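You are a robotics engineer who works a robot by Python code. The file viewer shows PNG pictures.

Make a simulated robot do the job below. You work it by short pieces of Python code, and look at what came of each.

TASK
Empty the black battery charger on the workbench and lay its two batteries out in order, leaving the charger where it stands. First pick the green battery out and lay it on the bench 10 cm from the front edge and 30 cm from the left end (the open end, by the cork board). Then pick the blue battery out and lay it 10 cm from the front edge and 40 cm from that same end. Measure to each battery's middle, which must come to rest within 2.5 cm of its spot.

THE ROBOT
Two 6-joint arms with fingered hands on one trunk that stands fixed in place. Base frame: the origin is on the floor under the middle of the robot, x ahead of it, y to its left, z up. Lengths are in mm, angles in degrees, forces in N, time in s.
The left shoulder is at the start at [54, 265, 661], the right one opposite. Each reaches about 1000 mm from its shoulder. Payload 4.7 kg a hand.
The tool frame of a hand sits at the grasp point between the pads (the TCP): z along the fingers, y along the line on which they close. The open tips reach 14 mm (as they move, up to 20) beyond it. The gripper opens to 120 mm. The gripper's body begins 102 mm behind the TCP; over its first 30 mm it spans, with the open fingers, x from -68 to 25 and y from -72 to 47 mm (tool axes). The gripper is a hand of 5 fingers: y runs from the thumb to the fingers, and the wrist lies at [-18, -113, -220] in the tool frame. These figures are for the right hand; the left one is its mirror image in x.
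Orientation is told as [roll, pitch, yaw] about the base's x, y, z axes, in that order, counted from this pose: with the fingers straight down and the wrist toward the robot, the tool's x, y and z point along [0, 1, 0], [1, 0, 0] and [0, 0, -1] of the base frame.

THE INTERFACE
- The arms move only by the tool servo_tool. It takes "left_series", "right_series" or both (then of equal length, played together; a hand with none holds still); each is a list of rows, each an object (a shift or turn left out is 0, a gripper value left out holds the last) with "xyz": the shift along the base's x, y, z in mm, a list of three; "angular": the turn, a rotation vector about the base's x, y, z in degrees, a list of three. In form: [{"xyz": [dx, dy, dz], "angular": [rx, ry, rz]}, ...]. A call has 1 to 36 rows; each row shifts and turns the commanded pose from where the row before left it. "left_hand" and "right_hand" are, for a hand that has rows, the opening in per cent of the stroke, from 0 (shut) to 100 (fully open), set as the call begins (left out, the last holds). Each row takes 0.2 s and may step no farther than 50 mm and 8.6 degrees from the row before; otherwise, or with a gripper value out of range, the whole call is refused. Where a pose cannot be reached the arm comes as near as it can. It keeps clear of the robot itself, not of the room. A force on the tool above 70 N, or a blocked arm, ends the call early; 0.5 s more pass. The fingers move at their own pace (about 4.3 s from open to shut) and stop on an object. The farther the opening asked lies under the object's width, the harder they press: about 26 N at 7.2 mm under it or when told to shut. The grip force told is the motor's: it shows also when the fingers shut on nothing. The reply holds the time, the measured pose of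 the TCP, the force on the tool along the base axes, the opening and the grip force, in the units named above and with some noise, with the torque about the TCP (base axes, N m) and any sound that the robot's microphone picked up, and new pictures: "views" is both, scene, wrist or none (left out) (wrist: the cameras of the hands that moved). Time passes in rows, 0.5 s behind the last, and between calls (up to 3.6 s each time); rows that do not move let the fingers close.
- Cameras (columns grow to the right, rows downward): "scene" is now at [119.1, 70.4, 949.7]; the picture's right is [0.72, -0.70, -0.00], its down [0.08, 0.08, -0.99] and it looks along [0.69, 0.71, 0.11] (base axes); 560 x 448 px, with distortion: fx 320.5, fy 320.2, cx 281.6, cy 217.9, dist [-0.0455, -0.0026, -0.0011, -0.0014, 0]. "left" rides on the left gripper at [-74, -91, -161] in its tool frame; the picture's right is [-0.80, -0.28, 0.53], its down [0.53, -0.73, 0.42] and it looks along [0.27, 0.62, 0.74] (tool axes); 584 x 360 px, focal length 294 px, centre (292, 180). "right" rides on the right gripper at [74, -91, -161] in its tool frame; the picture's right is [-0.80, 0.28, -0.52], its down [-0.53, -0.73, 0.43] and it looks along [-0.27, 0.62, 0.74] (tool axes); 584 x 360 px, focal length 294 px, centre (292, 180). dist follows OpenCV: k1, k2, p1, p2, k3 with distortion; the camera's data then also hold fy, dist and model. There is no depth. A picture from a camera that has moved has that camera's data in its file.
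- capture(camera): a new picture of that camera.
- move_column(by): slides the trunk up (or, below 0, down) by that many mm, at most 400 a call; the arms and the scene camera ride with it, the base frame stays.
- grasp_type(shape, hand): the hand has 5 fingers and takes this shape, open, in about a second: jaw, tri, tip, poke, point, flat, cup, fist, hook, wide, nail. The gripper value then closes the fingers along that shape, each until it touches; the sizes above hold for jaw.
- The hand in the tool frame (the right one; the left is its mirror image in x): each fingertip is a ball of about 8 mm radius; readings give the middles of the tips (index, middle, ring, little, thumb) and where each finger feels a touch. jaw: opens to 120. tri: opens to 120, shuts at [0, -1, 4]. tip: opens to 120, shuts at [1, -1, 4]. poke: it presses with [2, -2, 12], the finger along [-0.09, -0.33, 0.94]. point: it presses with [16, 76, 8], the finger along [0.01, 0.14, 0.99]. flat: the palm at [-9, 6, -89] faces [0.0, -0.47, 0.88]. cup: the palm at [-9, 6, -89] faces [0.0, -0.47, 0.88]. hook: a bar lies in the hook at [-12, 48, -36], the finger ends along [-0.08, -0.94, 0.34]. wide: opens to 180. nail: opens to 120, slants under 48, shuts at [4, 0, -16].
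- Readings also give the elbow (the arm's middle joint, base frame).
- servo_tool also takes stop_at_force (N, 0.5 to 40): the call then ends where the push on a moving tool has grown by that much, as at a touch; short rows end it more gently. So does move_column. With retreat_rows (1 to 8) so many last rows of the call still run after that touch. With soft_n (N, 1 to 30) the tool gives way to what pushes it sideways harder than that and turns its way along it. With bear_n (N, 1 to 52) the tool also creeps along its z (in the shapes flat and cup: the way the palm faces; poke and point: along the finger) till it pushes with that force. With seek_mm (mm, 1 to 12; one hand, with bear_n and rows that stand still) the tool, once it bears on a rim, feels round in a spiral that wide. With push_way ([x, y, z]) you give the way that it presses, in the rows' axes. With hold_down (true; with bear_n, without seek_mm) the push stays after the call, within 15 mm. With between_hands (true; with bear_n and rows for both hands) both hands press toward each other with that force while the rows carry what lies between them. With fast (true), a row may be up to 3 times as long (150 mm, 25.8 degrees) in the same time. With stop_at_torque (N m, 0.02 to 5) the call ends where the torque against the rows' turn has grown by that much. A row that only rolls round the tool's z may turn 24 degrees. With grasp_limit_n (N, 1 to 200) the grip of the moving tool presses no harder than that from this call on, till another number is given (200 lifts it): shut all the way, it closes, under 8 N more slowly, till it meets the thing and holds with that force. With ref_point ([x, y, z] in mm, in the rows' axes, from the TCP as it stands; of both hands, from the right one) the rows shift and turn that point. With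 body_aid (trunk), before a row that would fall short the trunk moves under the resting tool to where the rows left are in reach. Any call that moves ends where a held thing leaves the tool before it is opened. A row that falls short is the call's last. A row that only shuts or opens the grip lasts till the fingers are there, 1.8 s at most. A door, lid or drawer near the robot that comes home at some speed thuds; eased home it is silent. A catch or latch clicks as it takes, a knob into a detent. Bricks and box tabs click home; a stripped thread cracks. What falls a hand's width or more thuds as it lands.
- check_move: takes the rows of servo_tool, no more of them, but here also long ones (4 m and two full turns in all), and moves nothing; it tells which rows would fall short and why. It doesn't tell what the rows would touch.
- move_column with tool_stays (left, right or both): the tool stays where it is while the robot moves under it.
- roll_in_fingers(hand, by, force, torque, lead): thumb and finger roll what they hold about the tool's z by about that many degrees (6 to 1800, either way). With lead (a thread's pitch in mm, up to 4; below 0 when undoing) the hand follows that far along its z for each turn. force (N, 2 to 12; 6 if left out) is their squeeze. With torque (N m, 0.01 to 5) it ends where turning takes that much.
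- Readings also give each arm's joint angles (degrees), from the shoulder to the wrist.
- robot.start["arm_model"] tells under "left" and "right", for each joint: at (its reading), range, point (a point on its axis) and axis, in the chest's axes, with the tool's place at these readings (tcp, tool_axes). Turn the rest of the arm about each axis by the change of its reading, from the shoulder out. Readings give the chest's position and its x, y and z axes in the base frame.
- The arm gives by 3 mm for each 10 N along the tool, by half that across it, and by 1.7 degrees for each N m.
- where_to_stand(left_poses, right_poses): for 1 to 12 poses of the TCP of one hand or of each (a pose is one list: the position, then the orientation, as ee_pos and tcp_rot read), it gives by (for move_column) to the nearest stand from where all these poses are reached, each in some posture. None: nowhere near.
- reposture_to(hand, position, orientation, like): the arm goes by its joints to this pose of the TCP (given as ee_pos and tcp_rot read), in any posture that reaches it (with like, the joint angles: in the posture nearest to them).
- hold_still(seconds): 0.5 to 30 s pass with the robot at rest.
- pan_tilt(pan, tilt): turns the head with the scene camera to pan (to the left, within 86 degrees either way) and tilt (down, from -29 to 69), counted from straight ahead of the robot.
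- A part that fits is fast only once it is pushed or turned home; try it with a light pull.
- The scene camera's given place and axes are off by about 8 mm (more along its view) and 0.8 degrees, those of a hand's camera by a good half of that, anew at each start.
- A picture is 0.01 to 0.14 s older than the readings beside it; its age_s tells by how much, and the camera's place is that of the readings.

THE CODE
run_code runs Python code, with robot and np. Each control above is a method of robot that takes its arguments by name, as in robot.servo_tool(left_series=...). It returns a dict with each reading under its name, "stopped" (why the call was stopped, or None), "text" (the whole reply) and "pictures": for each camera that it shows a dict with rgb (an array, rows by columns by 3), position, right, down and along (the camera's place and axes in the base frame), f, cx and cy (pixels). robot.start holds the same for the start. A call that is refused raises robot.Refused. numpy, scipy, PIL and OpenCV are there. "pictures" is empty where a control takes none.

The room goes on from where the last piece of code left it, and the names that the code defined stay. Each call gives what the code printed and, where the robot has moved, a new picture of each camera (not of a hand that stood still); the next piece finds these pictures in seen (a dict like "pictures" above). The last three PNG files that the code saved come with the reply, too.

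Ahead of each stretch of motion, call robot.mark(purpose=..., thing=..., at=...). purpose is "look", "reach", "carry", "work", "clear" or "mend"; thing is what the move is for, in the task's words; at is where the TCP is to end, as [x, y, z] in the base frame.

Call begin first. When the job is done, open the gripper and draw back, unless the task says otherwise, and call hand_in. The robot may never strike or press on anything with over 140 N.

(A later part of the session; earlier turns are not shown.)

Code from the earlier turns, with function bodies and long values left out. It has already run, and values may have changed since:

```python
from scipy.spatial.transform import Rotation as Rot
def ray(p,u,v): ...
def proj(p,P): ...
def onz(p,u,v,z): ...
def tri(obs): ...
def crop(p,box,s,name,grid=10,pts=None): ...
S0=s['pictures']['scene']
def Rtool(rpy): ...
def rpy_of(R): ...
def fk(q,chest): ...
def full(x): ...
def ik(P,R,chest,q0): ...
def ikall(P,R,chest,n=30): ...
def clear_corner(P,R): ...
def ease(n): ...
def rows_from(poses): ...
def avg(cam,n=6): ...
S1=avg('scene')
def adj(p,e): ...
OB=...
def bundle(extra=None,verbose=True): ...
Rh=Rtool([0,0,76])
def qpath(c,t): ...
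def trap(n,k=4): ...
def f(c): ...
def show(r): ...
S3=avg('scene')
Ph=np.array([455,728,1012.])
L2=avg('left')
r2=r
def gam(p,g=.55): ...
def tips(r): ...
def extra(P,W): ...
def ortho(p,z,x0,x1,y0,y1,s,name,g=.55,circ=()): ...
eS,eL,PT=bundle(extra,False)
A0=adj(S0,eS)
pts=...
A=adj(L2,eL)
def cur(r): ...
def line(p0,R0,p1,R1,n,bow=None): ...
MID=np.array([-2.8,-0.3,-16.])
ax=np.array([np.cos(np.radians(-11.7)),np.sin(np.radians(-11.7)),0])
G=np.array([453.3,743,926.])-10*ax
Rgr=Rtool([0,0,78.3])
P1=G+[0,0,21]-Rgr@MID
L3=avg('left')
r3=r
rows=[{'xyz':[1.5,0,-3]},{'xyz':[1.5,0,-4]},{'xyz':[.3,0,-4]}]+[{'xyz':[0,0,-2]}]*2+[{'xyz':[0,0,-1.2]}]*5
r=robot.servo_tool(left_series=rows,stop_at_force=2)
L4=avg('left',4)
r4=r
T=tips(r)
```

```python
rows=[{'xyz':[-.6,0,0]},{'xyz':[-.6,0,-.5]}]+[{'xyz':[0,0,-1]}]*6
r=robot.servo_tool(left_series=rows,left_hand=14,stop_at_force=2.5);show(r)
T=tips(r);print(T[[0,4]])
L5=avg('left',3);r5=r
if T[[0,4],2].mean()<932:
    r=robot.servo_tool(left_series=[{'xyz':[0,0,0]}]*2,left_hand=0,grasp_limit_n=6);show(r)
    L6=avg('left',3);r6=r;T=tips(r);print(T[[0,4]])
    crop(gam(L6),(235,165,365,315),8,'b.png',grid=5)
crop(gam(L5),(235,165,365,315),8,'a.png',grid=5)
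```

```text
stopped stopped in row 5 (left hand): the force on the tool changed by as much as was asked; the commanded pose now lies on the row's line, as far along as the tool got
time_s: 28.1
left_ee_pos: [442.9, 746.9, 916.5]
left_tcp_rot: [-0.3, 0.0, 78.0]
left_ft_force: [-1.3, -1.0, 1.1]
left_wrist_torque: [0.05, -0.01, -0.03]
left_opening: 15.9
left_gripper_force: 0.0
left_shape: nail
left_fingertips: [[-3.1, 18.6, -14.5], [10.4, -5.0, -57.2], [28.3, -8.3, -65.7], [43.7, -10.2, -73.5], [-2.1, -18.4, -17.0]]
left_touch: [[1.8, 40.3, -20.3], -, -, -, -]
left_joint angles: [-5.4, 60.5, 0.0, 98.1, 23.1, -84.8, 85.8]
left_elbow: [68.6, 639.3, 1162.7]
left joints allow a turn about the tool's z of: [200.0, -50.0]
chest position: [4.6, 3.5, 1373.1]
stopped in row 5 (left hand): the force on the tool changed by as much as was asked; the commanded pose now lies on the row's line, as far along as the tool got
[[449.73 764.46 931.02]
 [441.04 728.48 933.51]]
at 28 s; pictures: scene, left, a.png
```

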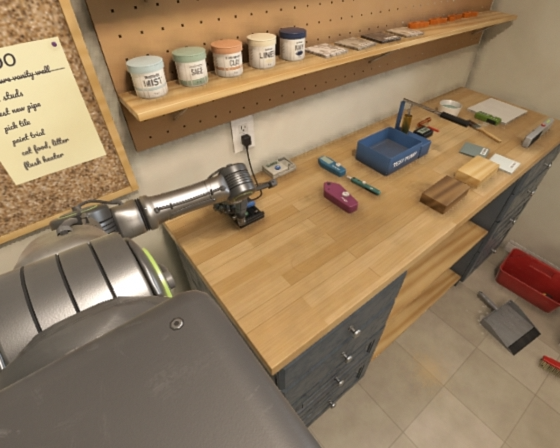

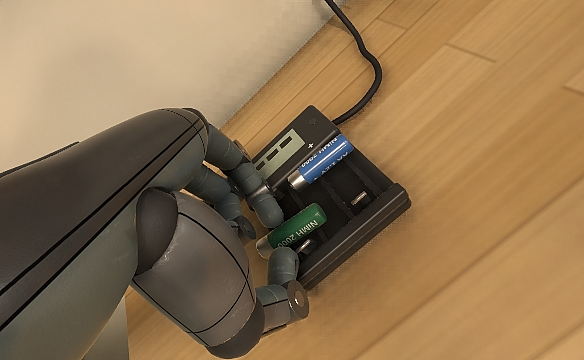

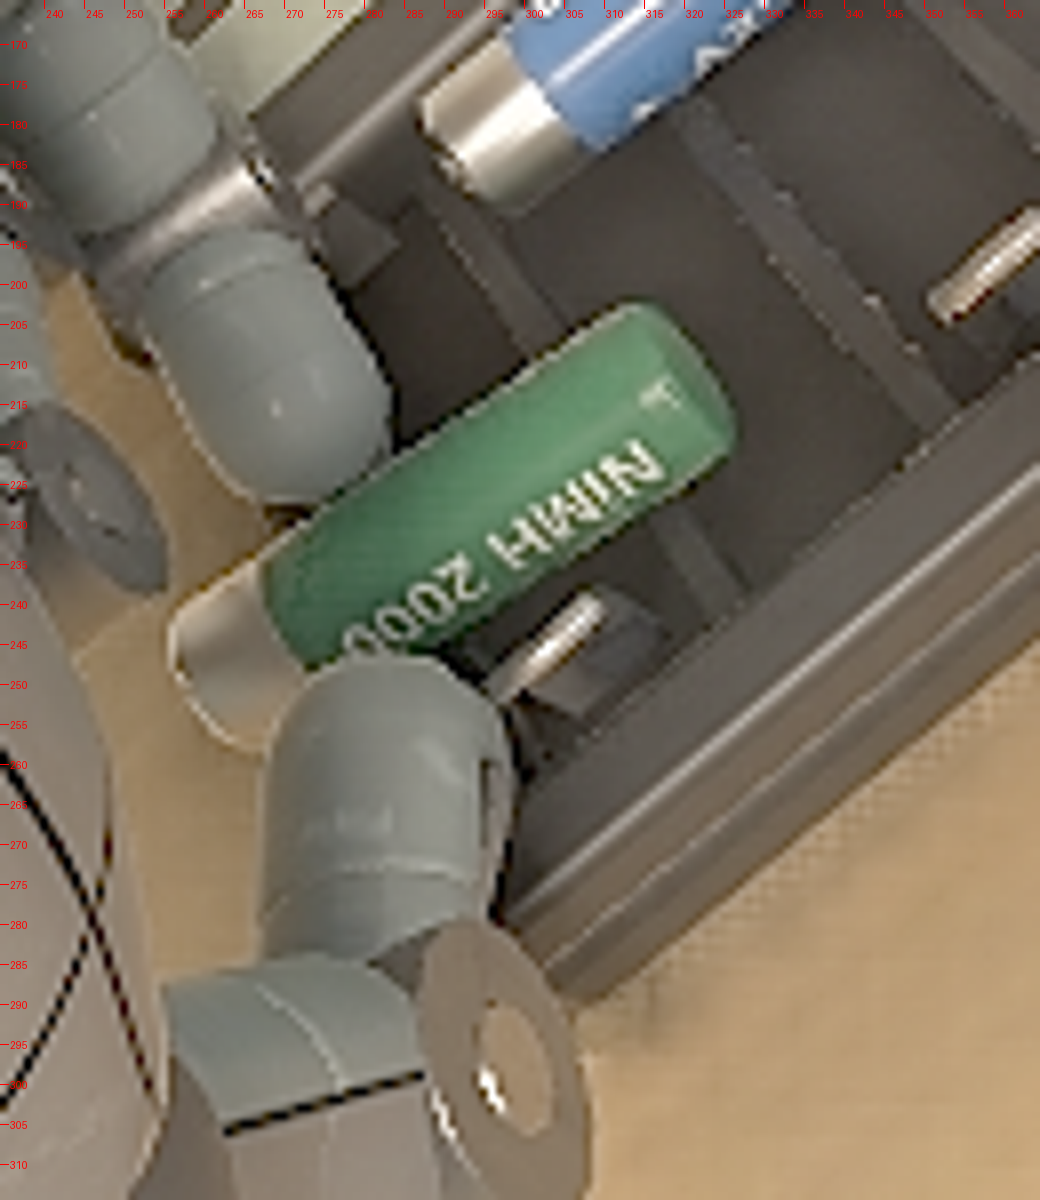

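```python
L5=avg('left',6)
ortho(adj(L5,eL),926,410,540,700,830,9,'b.png',circ=[(*T[0][:2],8),(*T[4][:2],8.5)])
A=adj(L5,eL);P,R=cur(r)
def intool(p,u,v,x):
    o,d=ray(p,u,v);o=R.T@(o-P);d=R.T@d;return o+d*(x-o[0])/d[0]
print('idx ball',intool(A,271,215.5,-3),'idx joint',intool(A,267,186,-10),'thumb ball',intool(A,282.5,262,-2.5),'thumb joint',intool(A,299,298.5,-12))
print('bat axis',[intool(A,u,v,-3) for u,v in((275,236.5),(280,233.5),(285,230.5))])
for p in (L2,L3,L4,L5): print(p['position'],np.round(np.array(p['along'])*100,1))
```

```text
idx ball [ -3.    18.38 -11.75] idx joint [-10.    37.25 -18.34] thumb ball [ -2.5  -17.52 -13.84] thumb joint [-12.   -46.04 -25.99]
bat axis [array([ -3.  ,   0.23, -14.84]), array([-3.  ,  5.38, -6.59]), array([-3.  , 11.06,  2.51])]
[ 504.7  621.6 1172.5] [-11.2  66.7 -73.7]
[ 496.3  643.6 1093.1] [-12.9  66.1 -74. ]
[ 497.5  643.3 1079.4] [-12.9  66.2 -73.8]
[ 496.6  641.  1078.7] [-13.1  66.2 -73.8]
at 28 s; pictures: b.png
```

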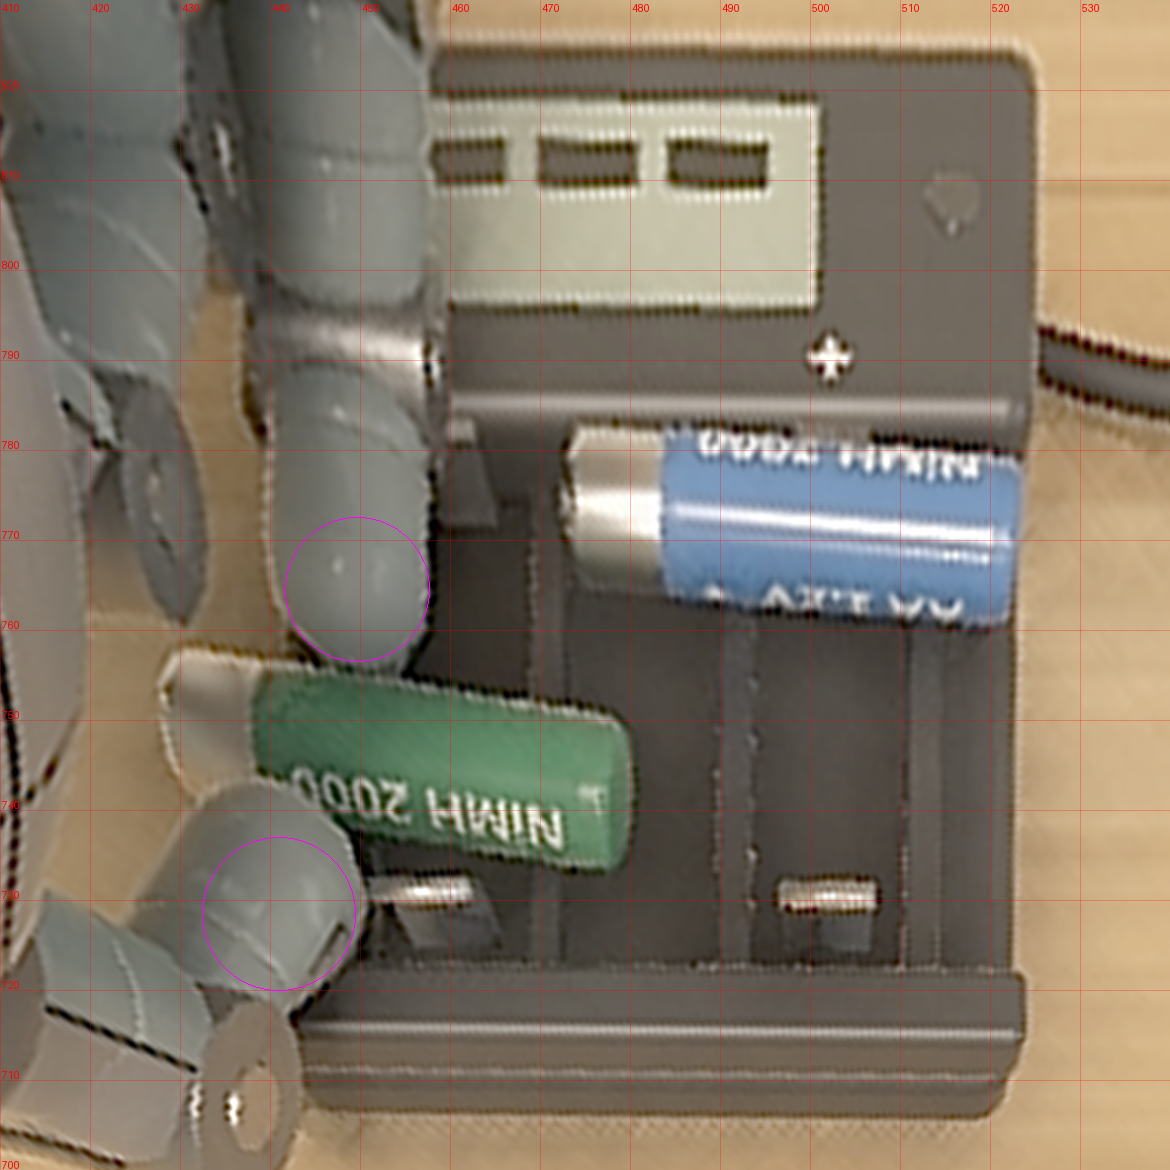

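```python
r=robot.servo_tool(left_series=[{'xyz':[0,0,0]}]*3,left_hand=0,grasp_limit_n=5,bear_n=2);show(r)
L6=avg('left',3);r6=r;T=tips(r);print(T[[0,4]])
crop(gam(L6),(235,165,365,315),8,'b.png',grid=5)
```

```text
stopped None
time_s: 29.9
left_ee_pos: [442.9, 746.9, 916.5]
left_tcp_rot: [-0.3, 0.0, 78.1]
left_ft_force: [-0.9, 0.2, 1.3]
left_mean force: [-0.67, 0.29, 2.43]
left_wrist_torque: [0.02, -0.03, -0.03]
left_opening: 7.9
left_gripper_force: 4.9
left_shape: nail
left_fingertips: [[-4.7, 12.0, -14.3], [10.7, -3.0, -67.0], [29.9, -6.5, -76.1], [44.2, -7.7, -82.3], [-2.4, -14.1, -17.2]]
left_touch: [[-0.7, 6.1, -9.3], -, -, -, [0.1, -6.9, -8.4]]
left_joint angles: [-5.4, 60.6, 0.0, 98.0, 23.3, -84.8, 85.8]
left_elbow: [68.6, 639.3, 1162.7]
left joints allow a turn about the tool's z of: [200.0, -50.0]
chest position: [4.3, 3.5, 1373.1]
[[449.9  757.69 930.82]
 [442.25 732.63 933.71]]
at 30 s; pictures: scene, left, b.png
```

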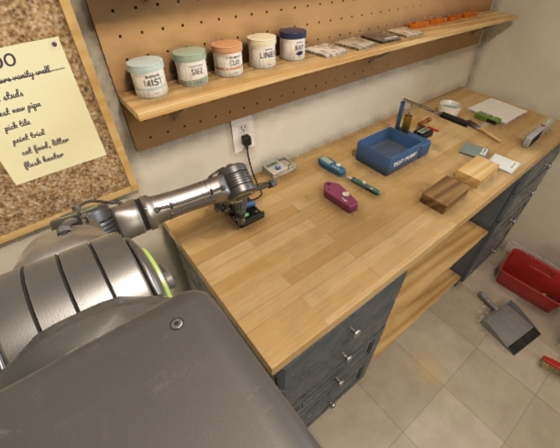

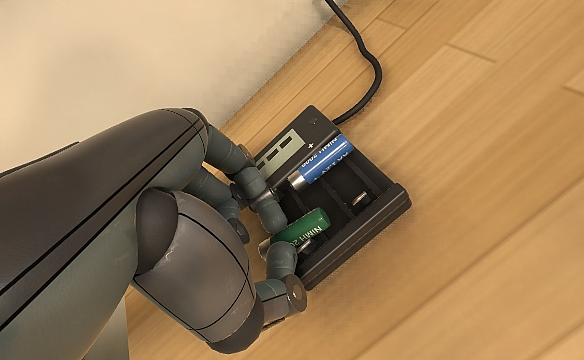

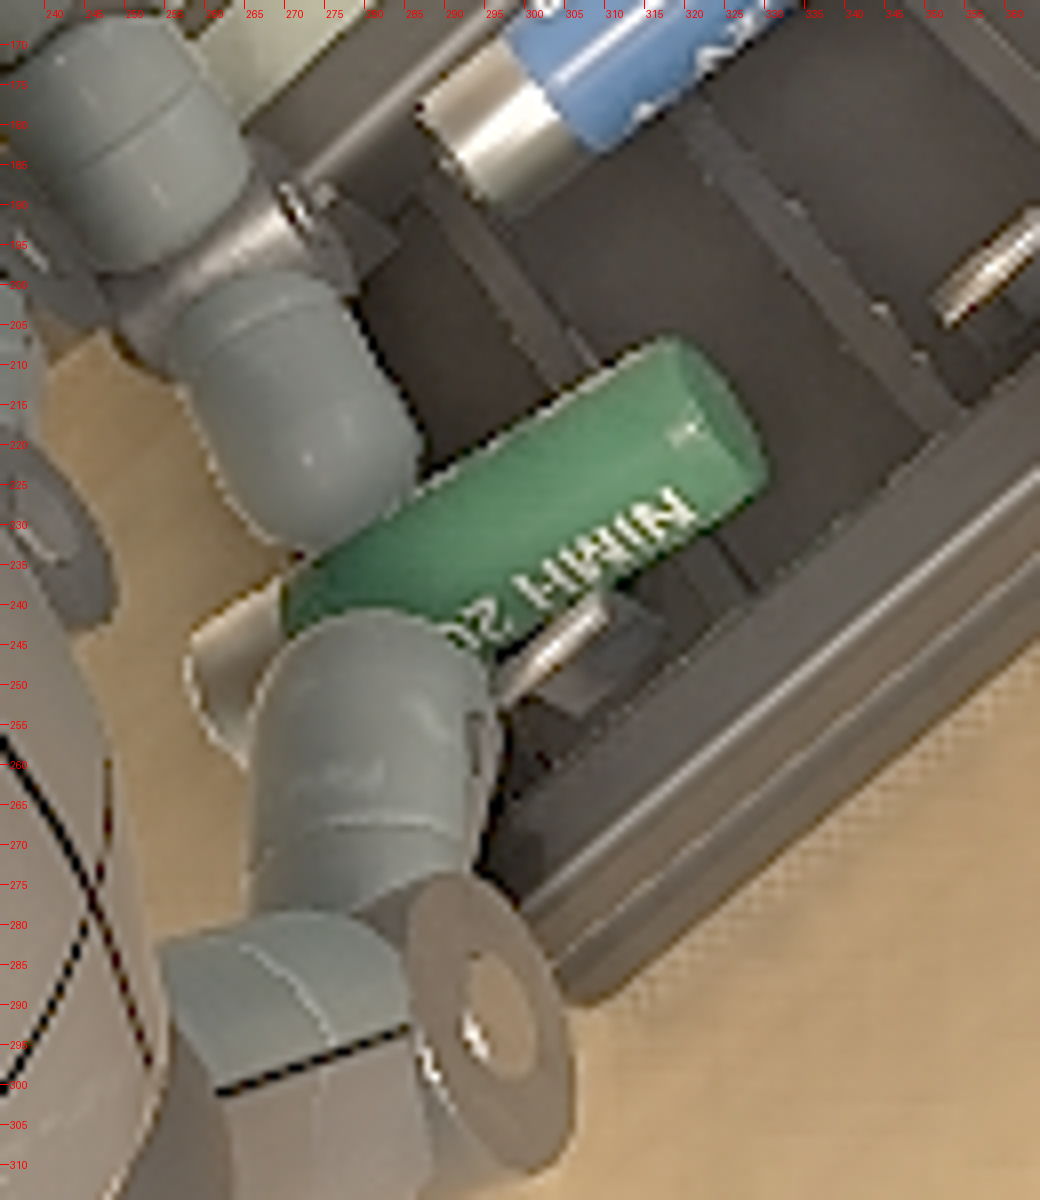

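```python
robot.mark(purpose='carry',thing='green battery',at=[443,747,945])
r=robot.servo_tool(left_series=[{'xyz':[0,y,z]} for y,z in((.2,1.5),(.3,3),(.5,5),(0,7),(0,7),(0,5))]);show(r)
L7=avg('left',4);r7=r;T=tips(r)
crop(gam(L7),(235,165,365,315),8,'b.png',grid=5)
```

```text
stopped None
time_s: 31.7
left_ee_pos: [442.8, 748.9, 943.6]
left_tcp_rot: [-0.3, -0.1, 78.1]
left_ft_force: [-0.7, -1.0, 0.9]
left_wrist_torque: [0.02, 0.0, 0.02]
left_opening: 7.7
left_gripper_force: 5.1
left_shape: nail
left_fingertips: [[-3.8, 12.3, -14.6], [10.6, -3.2, -68.3], [29.6, -6.2, -76.5], [44.2, -7.7, -82.3], [-2.4, -14.1, -17.2]]
left_touch: [[0.9, 6.1, -7.9], -, -, -, [1.1, -7.0, -7.9]]
left_joint angles: [-5.7, 64.2, 0.0, 100.3, 26.7, -86.3, 87.4]
left_elbow: [69.9, 651.7, 1184.1]
left joints allow a turn about the tool's z of: [180.0, -40.0]
chest position: [4.6, 3.9, 1373.1]
at 32 s; pictures: scene, left, b.png
```

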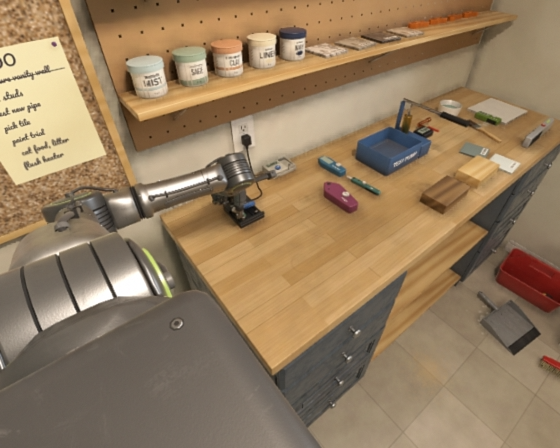

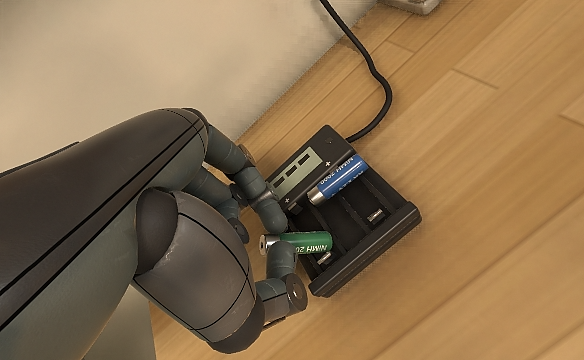

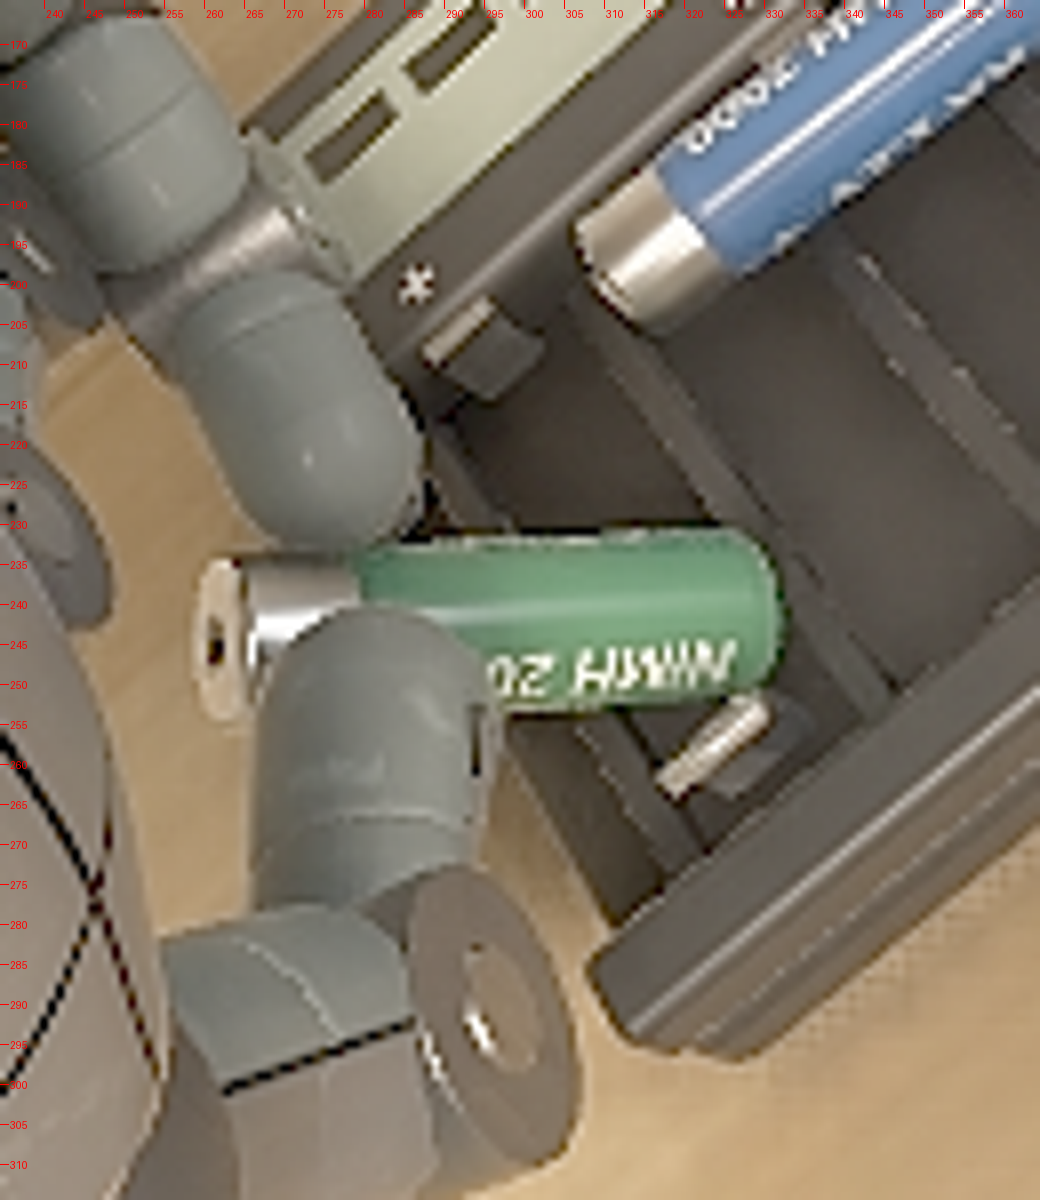

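```python
def tool_on(p,r,u,v,axis,val):
    P,R=cur(r);o,d=ray(adj(p,eL),u,v);o=R.T@(o-P);d=R.T@d;return o+d*(val-o[axis])/d[axis]
def toolcam():
    p=dict(position=np.array([-74,-91,-161.]),f=293.8,cx=292.,cy=180.)
    Ms=[];Ps=[]
    for L,rr in((L2,r2),(L3,r3),(L4,r4),(L5,r5),(L6,r6),(L7,r7)):
        P,R=cur(rr);Ms.append(R.T@np.stack([L['right'],L['down'],L['along']],1));Ps.append(R.T@(L['position']-P))
    M=Rot.from_matrix(Ms).mean().as_matrix();print(np.array(Ps))
    p['position']=np.mean(Ps,0);p['right'],p['down'],p['along']=M.T
    return adj(p,eL)
TC=toolcam()
def tpl(u,v,axis,val):
    o,d=ray(TC,u,v);return o+d*(val-o[axis])/d[axis]
P,R=cur(r7)
for y in(-2,0,2):
    a,b=tpl(262,245,1,y),tpl(327,241.3,1,y);a0,b0=tpl(263,253,1,y),tpl(324,215.5,1,y)
    print(y,'now',a,b,np.linalg.norm(a-b),np.degrees(np.arctan2(b[2]-a[2],a[0]-b[0])),P+R@b,'before',a0,b0)
Lx=avg('left',3);print(np.abs(Lx['rgb'][225:260,255:340].astype(float)-L7['rgb'][225:260,255:340]).mean())
S5=avg('scene');crop(gam(S5,.7),(215,185,275,235),18,'a.png',grid=5)
```

```text
[[ -73.08  -90.59 -161.38]
 [ -76.42  -90.51 -161.09]
 [ -73.71  -89.99 -161.26]
 [ -75.39  -92.42 -161.81]
 [ -75.27  -92.24 -162.01]
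 [ -73.53  -92.01 -160.38]]
-2 now [  5.41  -2.   -19.19] [-22.55  -2.    21.91] 49.71282331871441 55.76937703230586 [464.58 742.31 921.8 ] before [ 11.5   -2.   -10.16] [-37.25  -2.   -10.6 ]
0 now [  7.28   0.   -16.01] [-21.29   0.    25.99] 50.80272608350026 55.76937703230585 [463.78 744.53 917.72] before [13.51  0.   -6.78] [-36.32   0.    -7.24]
2 now [  9.15   2.   -12.83] [-20.04   2.    30.08] 51.89262884828613 55.769377032305854 [462.98 746.74 913.63] before [15.52  2.   -3.4 ] [-35.38   2.    -3.87]
1.4293557422969188
at 32 s; pictures: a.png
```

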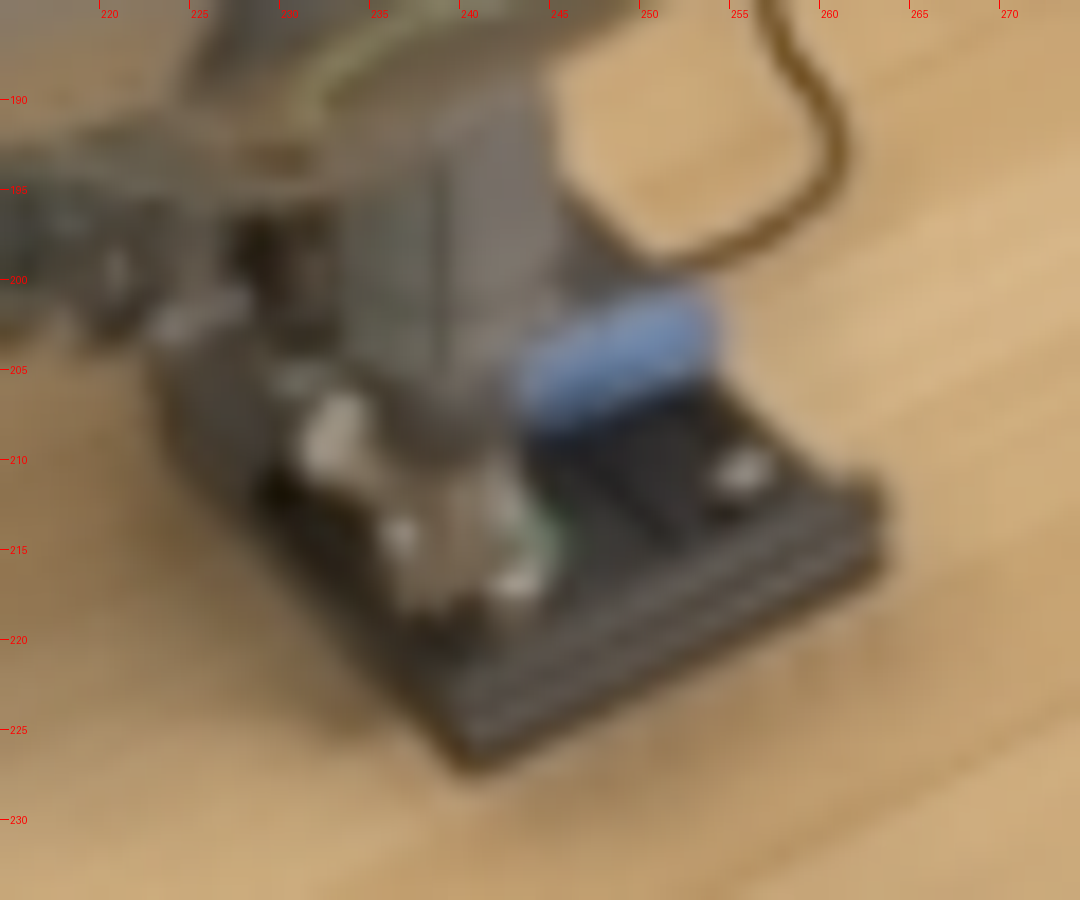

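```python
robot.mark(purpose='carry',thing='green battery',at=[443,748,974])
r=robot.servo_tool(left_series=[{'xyz':[0,0,z]} for z in(2,4,7,8,6,4)]);show(r)
L8=avg('left',4);r8=r
crop(gam(L8),(235,165,365,315),8,'b.png',grid=5)
```

```text
stopped None
time_s: 33.3
left_ee_pos: [442.6, 747.1, 975.4]
left_tcp_rot: [-0.3, -0.1, 78.1]
left_ft_force: [0.1, -0.7, -0.2]
left_wrist_torque: [-0.03, 0.0, -0.01]
left_opening: 7.7
left_gripper_force: 4.8
left_shape: nail
left_fingertips: [[-3.8, 12.3, -14.6], [10.6, -3.2, -68.3], [29.6, -6.2, -76.5], [44.2, -7.7, -82.3], [-2.4, -14.1, -17.2]]
left_touch: [[0.7, 5.7, -8.2], -, -, -, [0.9, -6.5, -7.5]]
left_joint angles: [-6.0, 68.5, 0.0, 102.7, 30.7, -87.8, 89.4]
left_elbow: [71.2, 663.4, 1216.3]
left joints allow a turn about the tool's z of: [70.0, -40.0]
chest position: [4.7, 3.9, 1373.1]
at 33 s; pictures: scene, left, b.png
```

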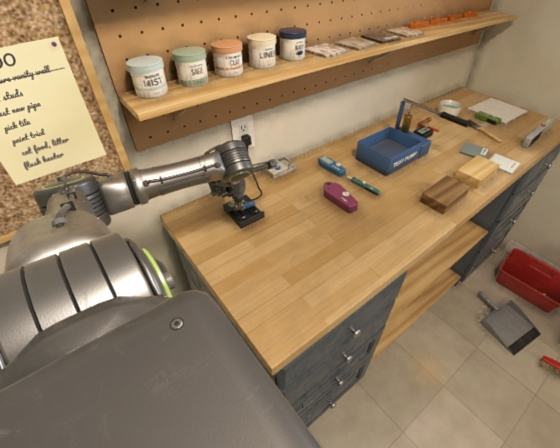

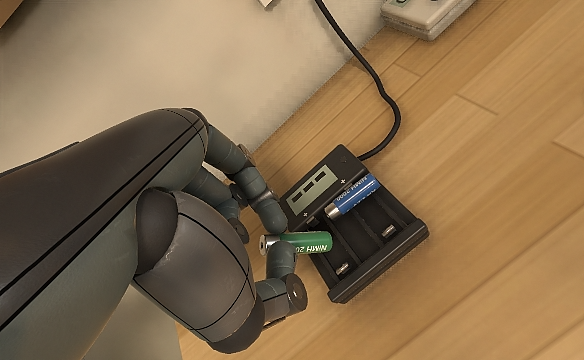

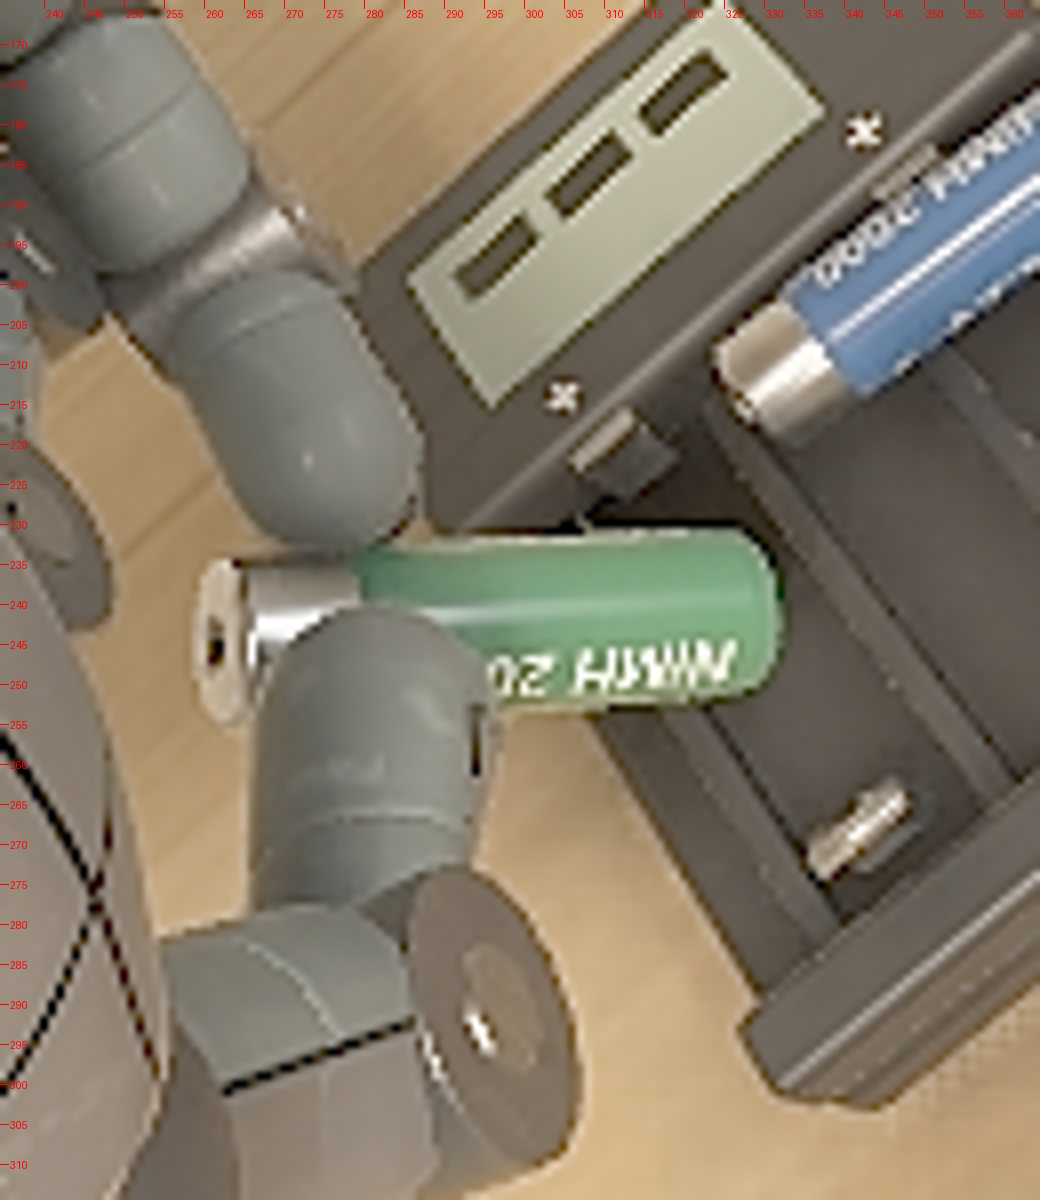

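```python
A1=adj(S1,eS);A3=adj(S3,eS)
pts=[proj(A1,[x,319.5,899])[0] for x in range(260,1000,50)]+[proj(A1,[260.7,y,899])[0] for y in range(320,800,50)]+[proj(A1,[x,419.5,899])[0] for x in(560.7,660.7)]
crop(S1,(170,120,490,300),5,'a.png',grid=20,pts=pts)
qn=np.array(r['left_joint angles'])
for yaw in(0,15,30,45,60,78):
    R=Rtool([0,0,yaw]);P=np.array([561,420,907])-R@np.array([-13,0,-7])
    q,e=ik(P-[4,3,0],R,1373,[7,25,0,110,10,-90,40]);print(yaw,P,q.round(),round(e,1),fk(q,1373)[2][3].round())
```

```text
0 [561. 433. 900.] [  5.  34.   0. 111.  28. -76.  13.] 0.0 [ 136.  504. 1024.]
15 [557.64 432.56 900.  ] [  5.  30.   0. 114.  16. -82.  26.] 0.0 [ 138.  476. 1006.]
30 [554.5  431.26 900.  ] [  6.  24.   0. 115.   4. -90.  37.] 0.0 [147. 442. 991.]
45 [551.81 429.19 900.  ] [  8.  20.   0. 115.  -8. -97.  46.] 0.0 [163. 407. 980.]
60 [549.74 426.5  900.  ] [  10.   15.    0.  113.  -17. -104.   56.] 0.0 [183. 376. 975.]
78 [548.28 422.7  900.  ] [  14.   12.    0.  108.  -26. -113.   68.] 0.0 [211. 350. 977.]
at 33 s; pictures: a.png
```

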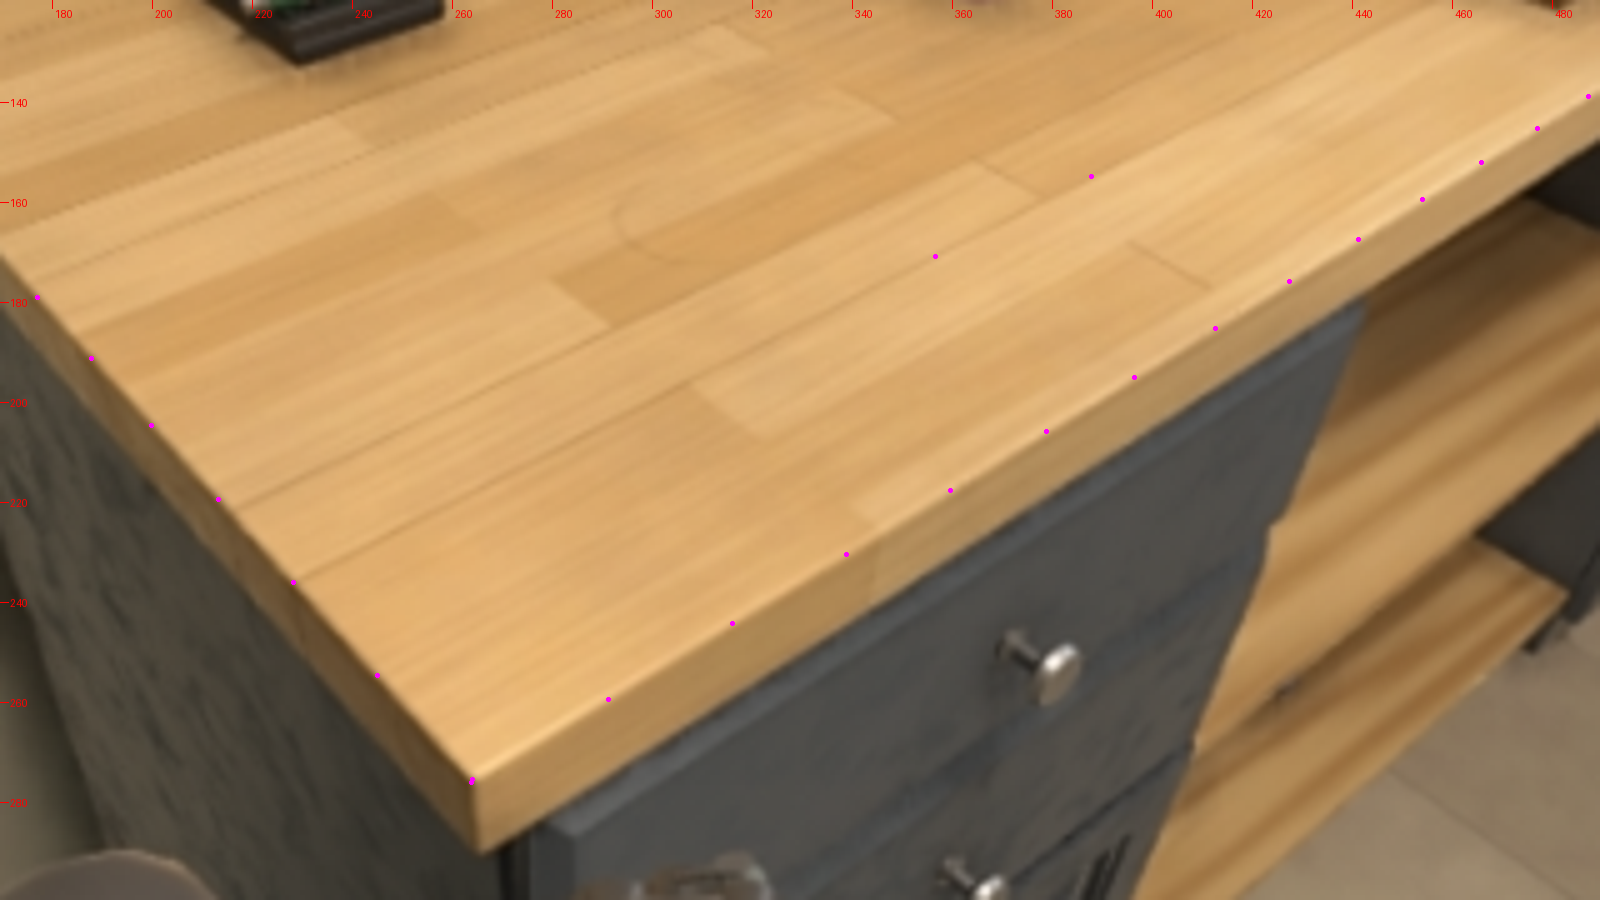

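```python
Rp=Rtool([0,0,45]);Pf=np.array([561,421,907])-Rp@np.array([-13,0,-7])
Ppre=Pf-22*Rp[:,0]+[0,0,38]
rows=rows_from(line(*cur(r),Ppre,Rp,18,bow=[0,0,9]))
ck=robot.check_move(left_series=rows)['text'];print(ck)
if ck.startswith('every'):
    robot.mark(purpose='carry',thing='green battery',at=Pf.round().tolist())
    r=robot.servo_tool(left_series=rows);show(r)
    L9=avg('left',4);r9=r
    A=adj(L9,eL)
    crop(L9,(0,0,584,360),3,'a.png',grid=20,pts=[proj(A,[x,321,899])[0] for x in range(560,1000,25)]+[proj(A,[x,421,899])[0] for x in(561,661)])
```

```text
every row is in reach
left fingertips at the last pose, as now bent (base frame): [[579.0, 421.0, 952.0], [559.0, 420.0, 1006.0], [543.0, 432.0, 1014.0], [532.0, 442.0, 1020.0], [560.0, 403.0, 955.0]]
stopped None
time_s: 37.4
left_ee_pos: [567.9, 414.7, 937.2]
left_tcp_rot: [0.1, 0.4, 44.8]
left_ft_force: [-0.3, 0.1, 0.4]
left_wrist_torque: [0.0, 0.02, -0.01]
left_opening: 7.6
left_gripper_force: 5.0
left_shape: nail
left_fingertips: [[-3.8, 12.3, -14.6], [10.6, -3.2, -68.3], [29.3, -5.5, -76.1], [44.2, -7.7, -82.3], [-2.4, -14.1, -17.2]]
left_touch: [[1.4, 6.5, -8.4], -, -, -, [1.1, -6.9, -8.3]]
left_joint angles: [12.6, 19.7, 0.0, 116.7, -7.5, -103.7, 45.4]
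left_elbow: [200.9, 402.9, 988.3]
left joints allow a turn about the tool's z of: [150.0, -20.0]
chest position: [4.6, 2.6, 1373.3]
at 37 s; pictures: scene, left, a.png
```

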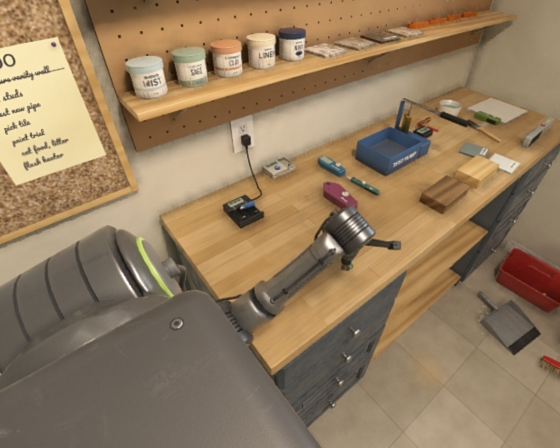

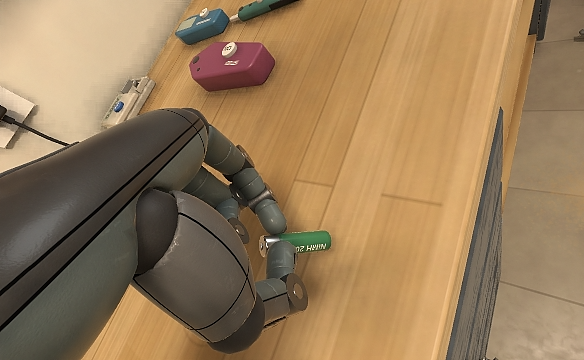

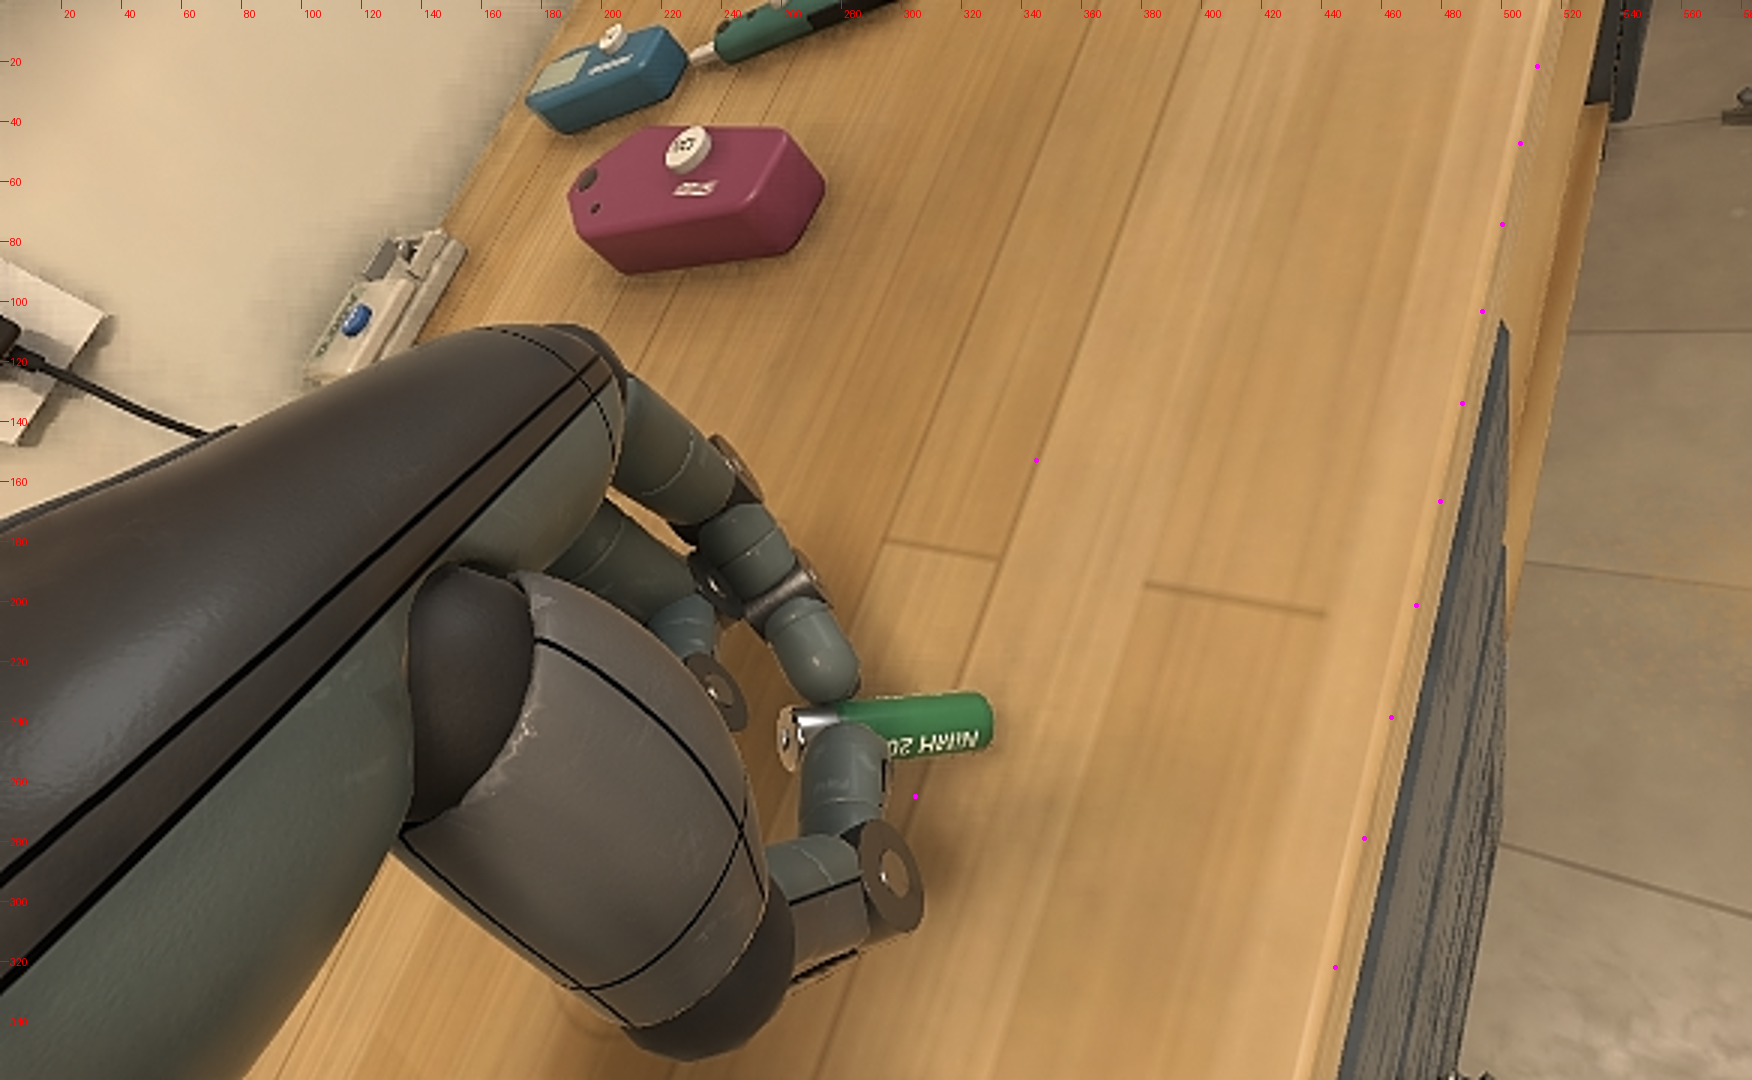

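```python
pts=[np.array([0,0,0.]),np.array([0,0,-3.5]),np.array([0,0,-7.5])]
Lr=40.4;a0=np.radians(66.2)
for a in np.radians([60,53,46,39,32,26,21,17,14,12,10.5]):
    pts.append(pts[2]+Rp[:,0]*Lr*(np.cos(a)-np.cos(a0))+np.array([0,0,Lr*(np.sin(a)-np.sin(a0))]))
for k in range(4): pts.append(pts[-1]+[0,0,-.6])
rows=[{'xyz':(b-a).round(2).tolist()} for a,b in zip(pts[:-1],pts[1:])]
r=robot.servo_tool(left_series=rows,stop_at_force=1.8);show(r)
L10=avg('left',4);r10=r
crop(gam(L10,.8),(235,165,365,315),8,'b.png',grid=5)
```

```text
stopped stopped in row 17 (left hand): the force on the tool changed by as much as was asked; the commanded pose now lies on the row's line, as far along as the tool got
time_s: 41.7
left_ee_pos: [551.4, 431.7, 899.5]
left_tcp_rot: [0.0, 0.4, 44.8]
left_ft_force: [0.0, -0.2, 0.9]
left_wrist_torque: [-0.02, -0.03, -0.03]
left_opening: 6.8
left_gripper_force: 5.2
left_shape: nail
left_fingertips: [[-4.1, 10.5, -14.7], [10.6, -3.2, -68.3], [29.3, -5.5, -76.1], [44.2, -7.7, -82.3], [-3.5, -13.3, -15.7]]
left_touch: [[0.5, 4.6, -8.0], -, -, -, [1.2, -8.9, -7.8]]
left_joint angles: [8.0, 20.4, 0.0, 114.7, -6.6, -97.3, 46.8]
left_elbow: [162.8, 414.8, 983.0]
left joints allow a turn about the tool's z of: [160.0, -30.0]
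chest position: [4.1, 2.6, 1373.3]
stopped in row 17 (left hand): the force on the tool changed by as much as was asked; the commanded pose now lies on the row's line, as far along as the tool got
at 42 s; pictures: scene, left, b.png
```

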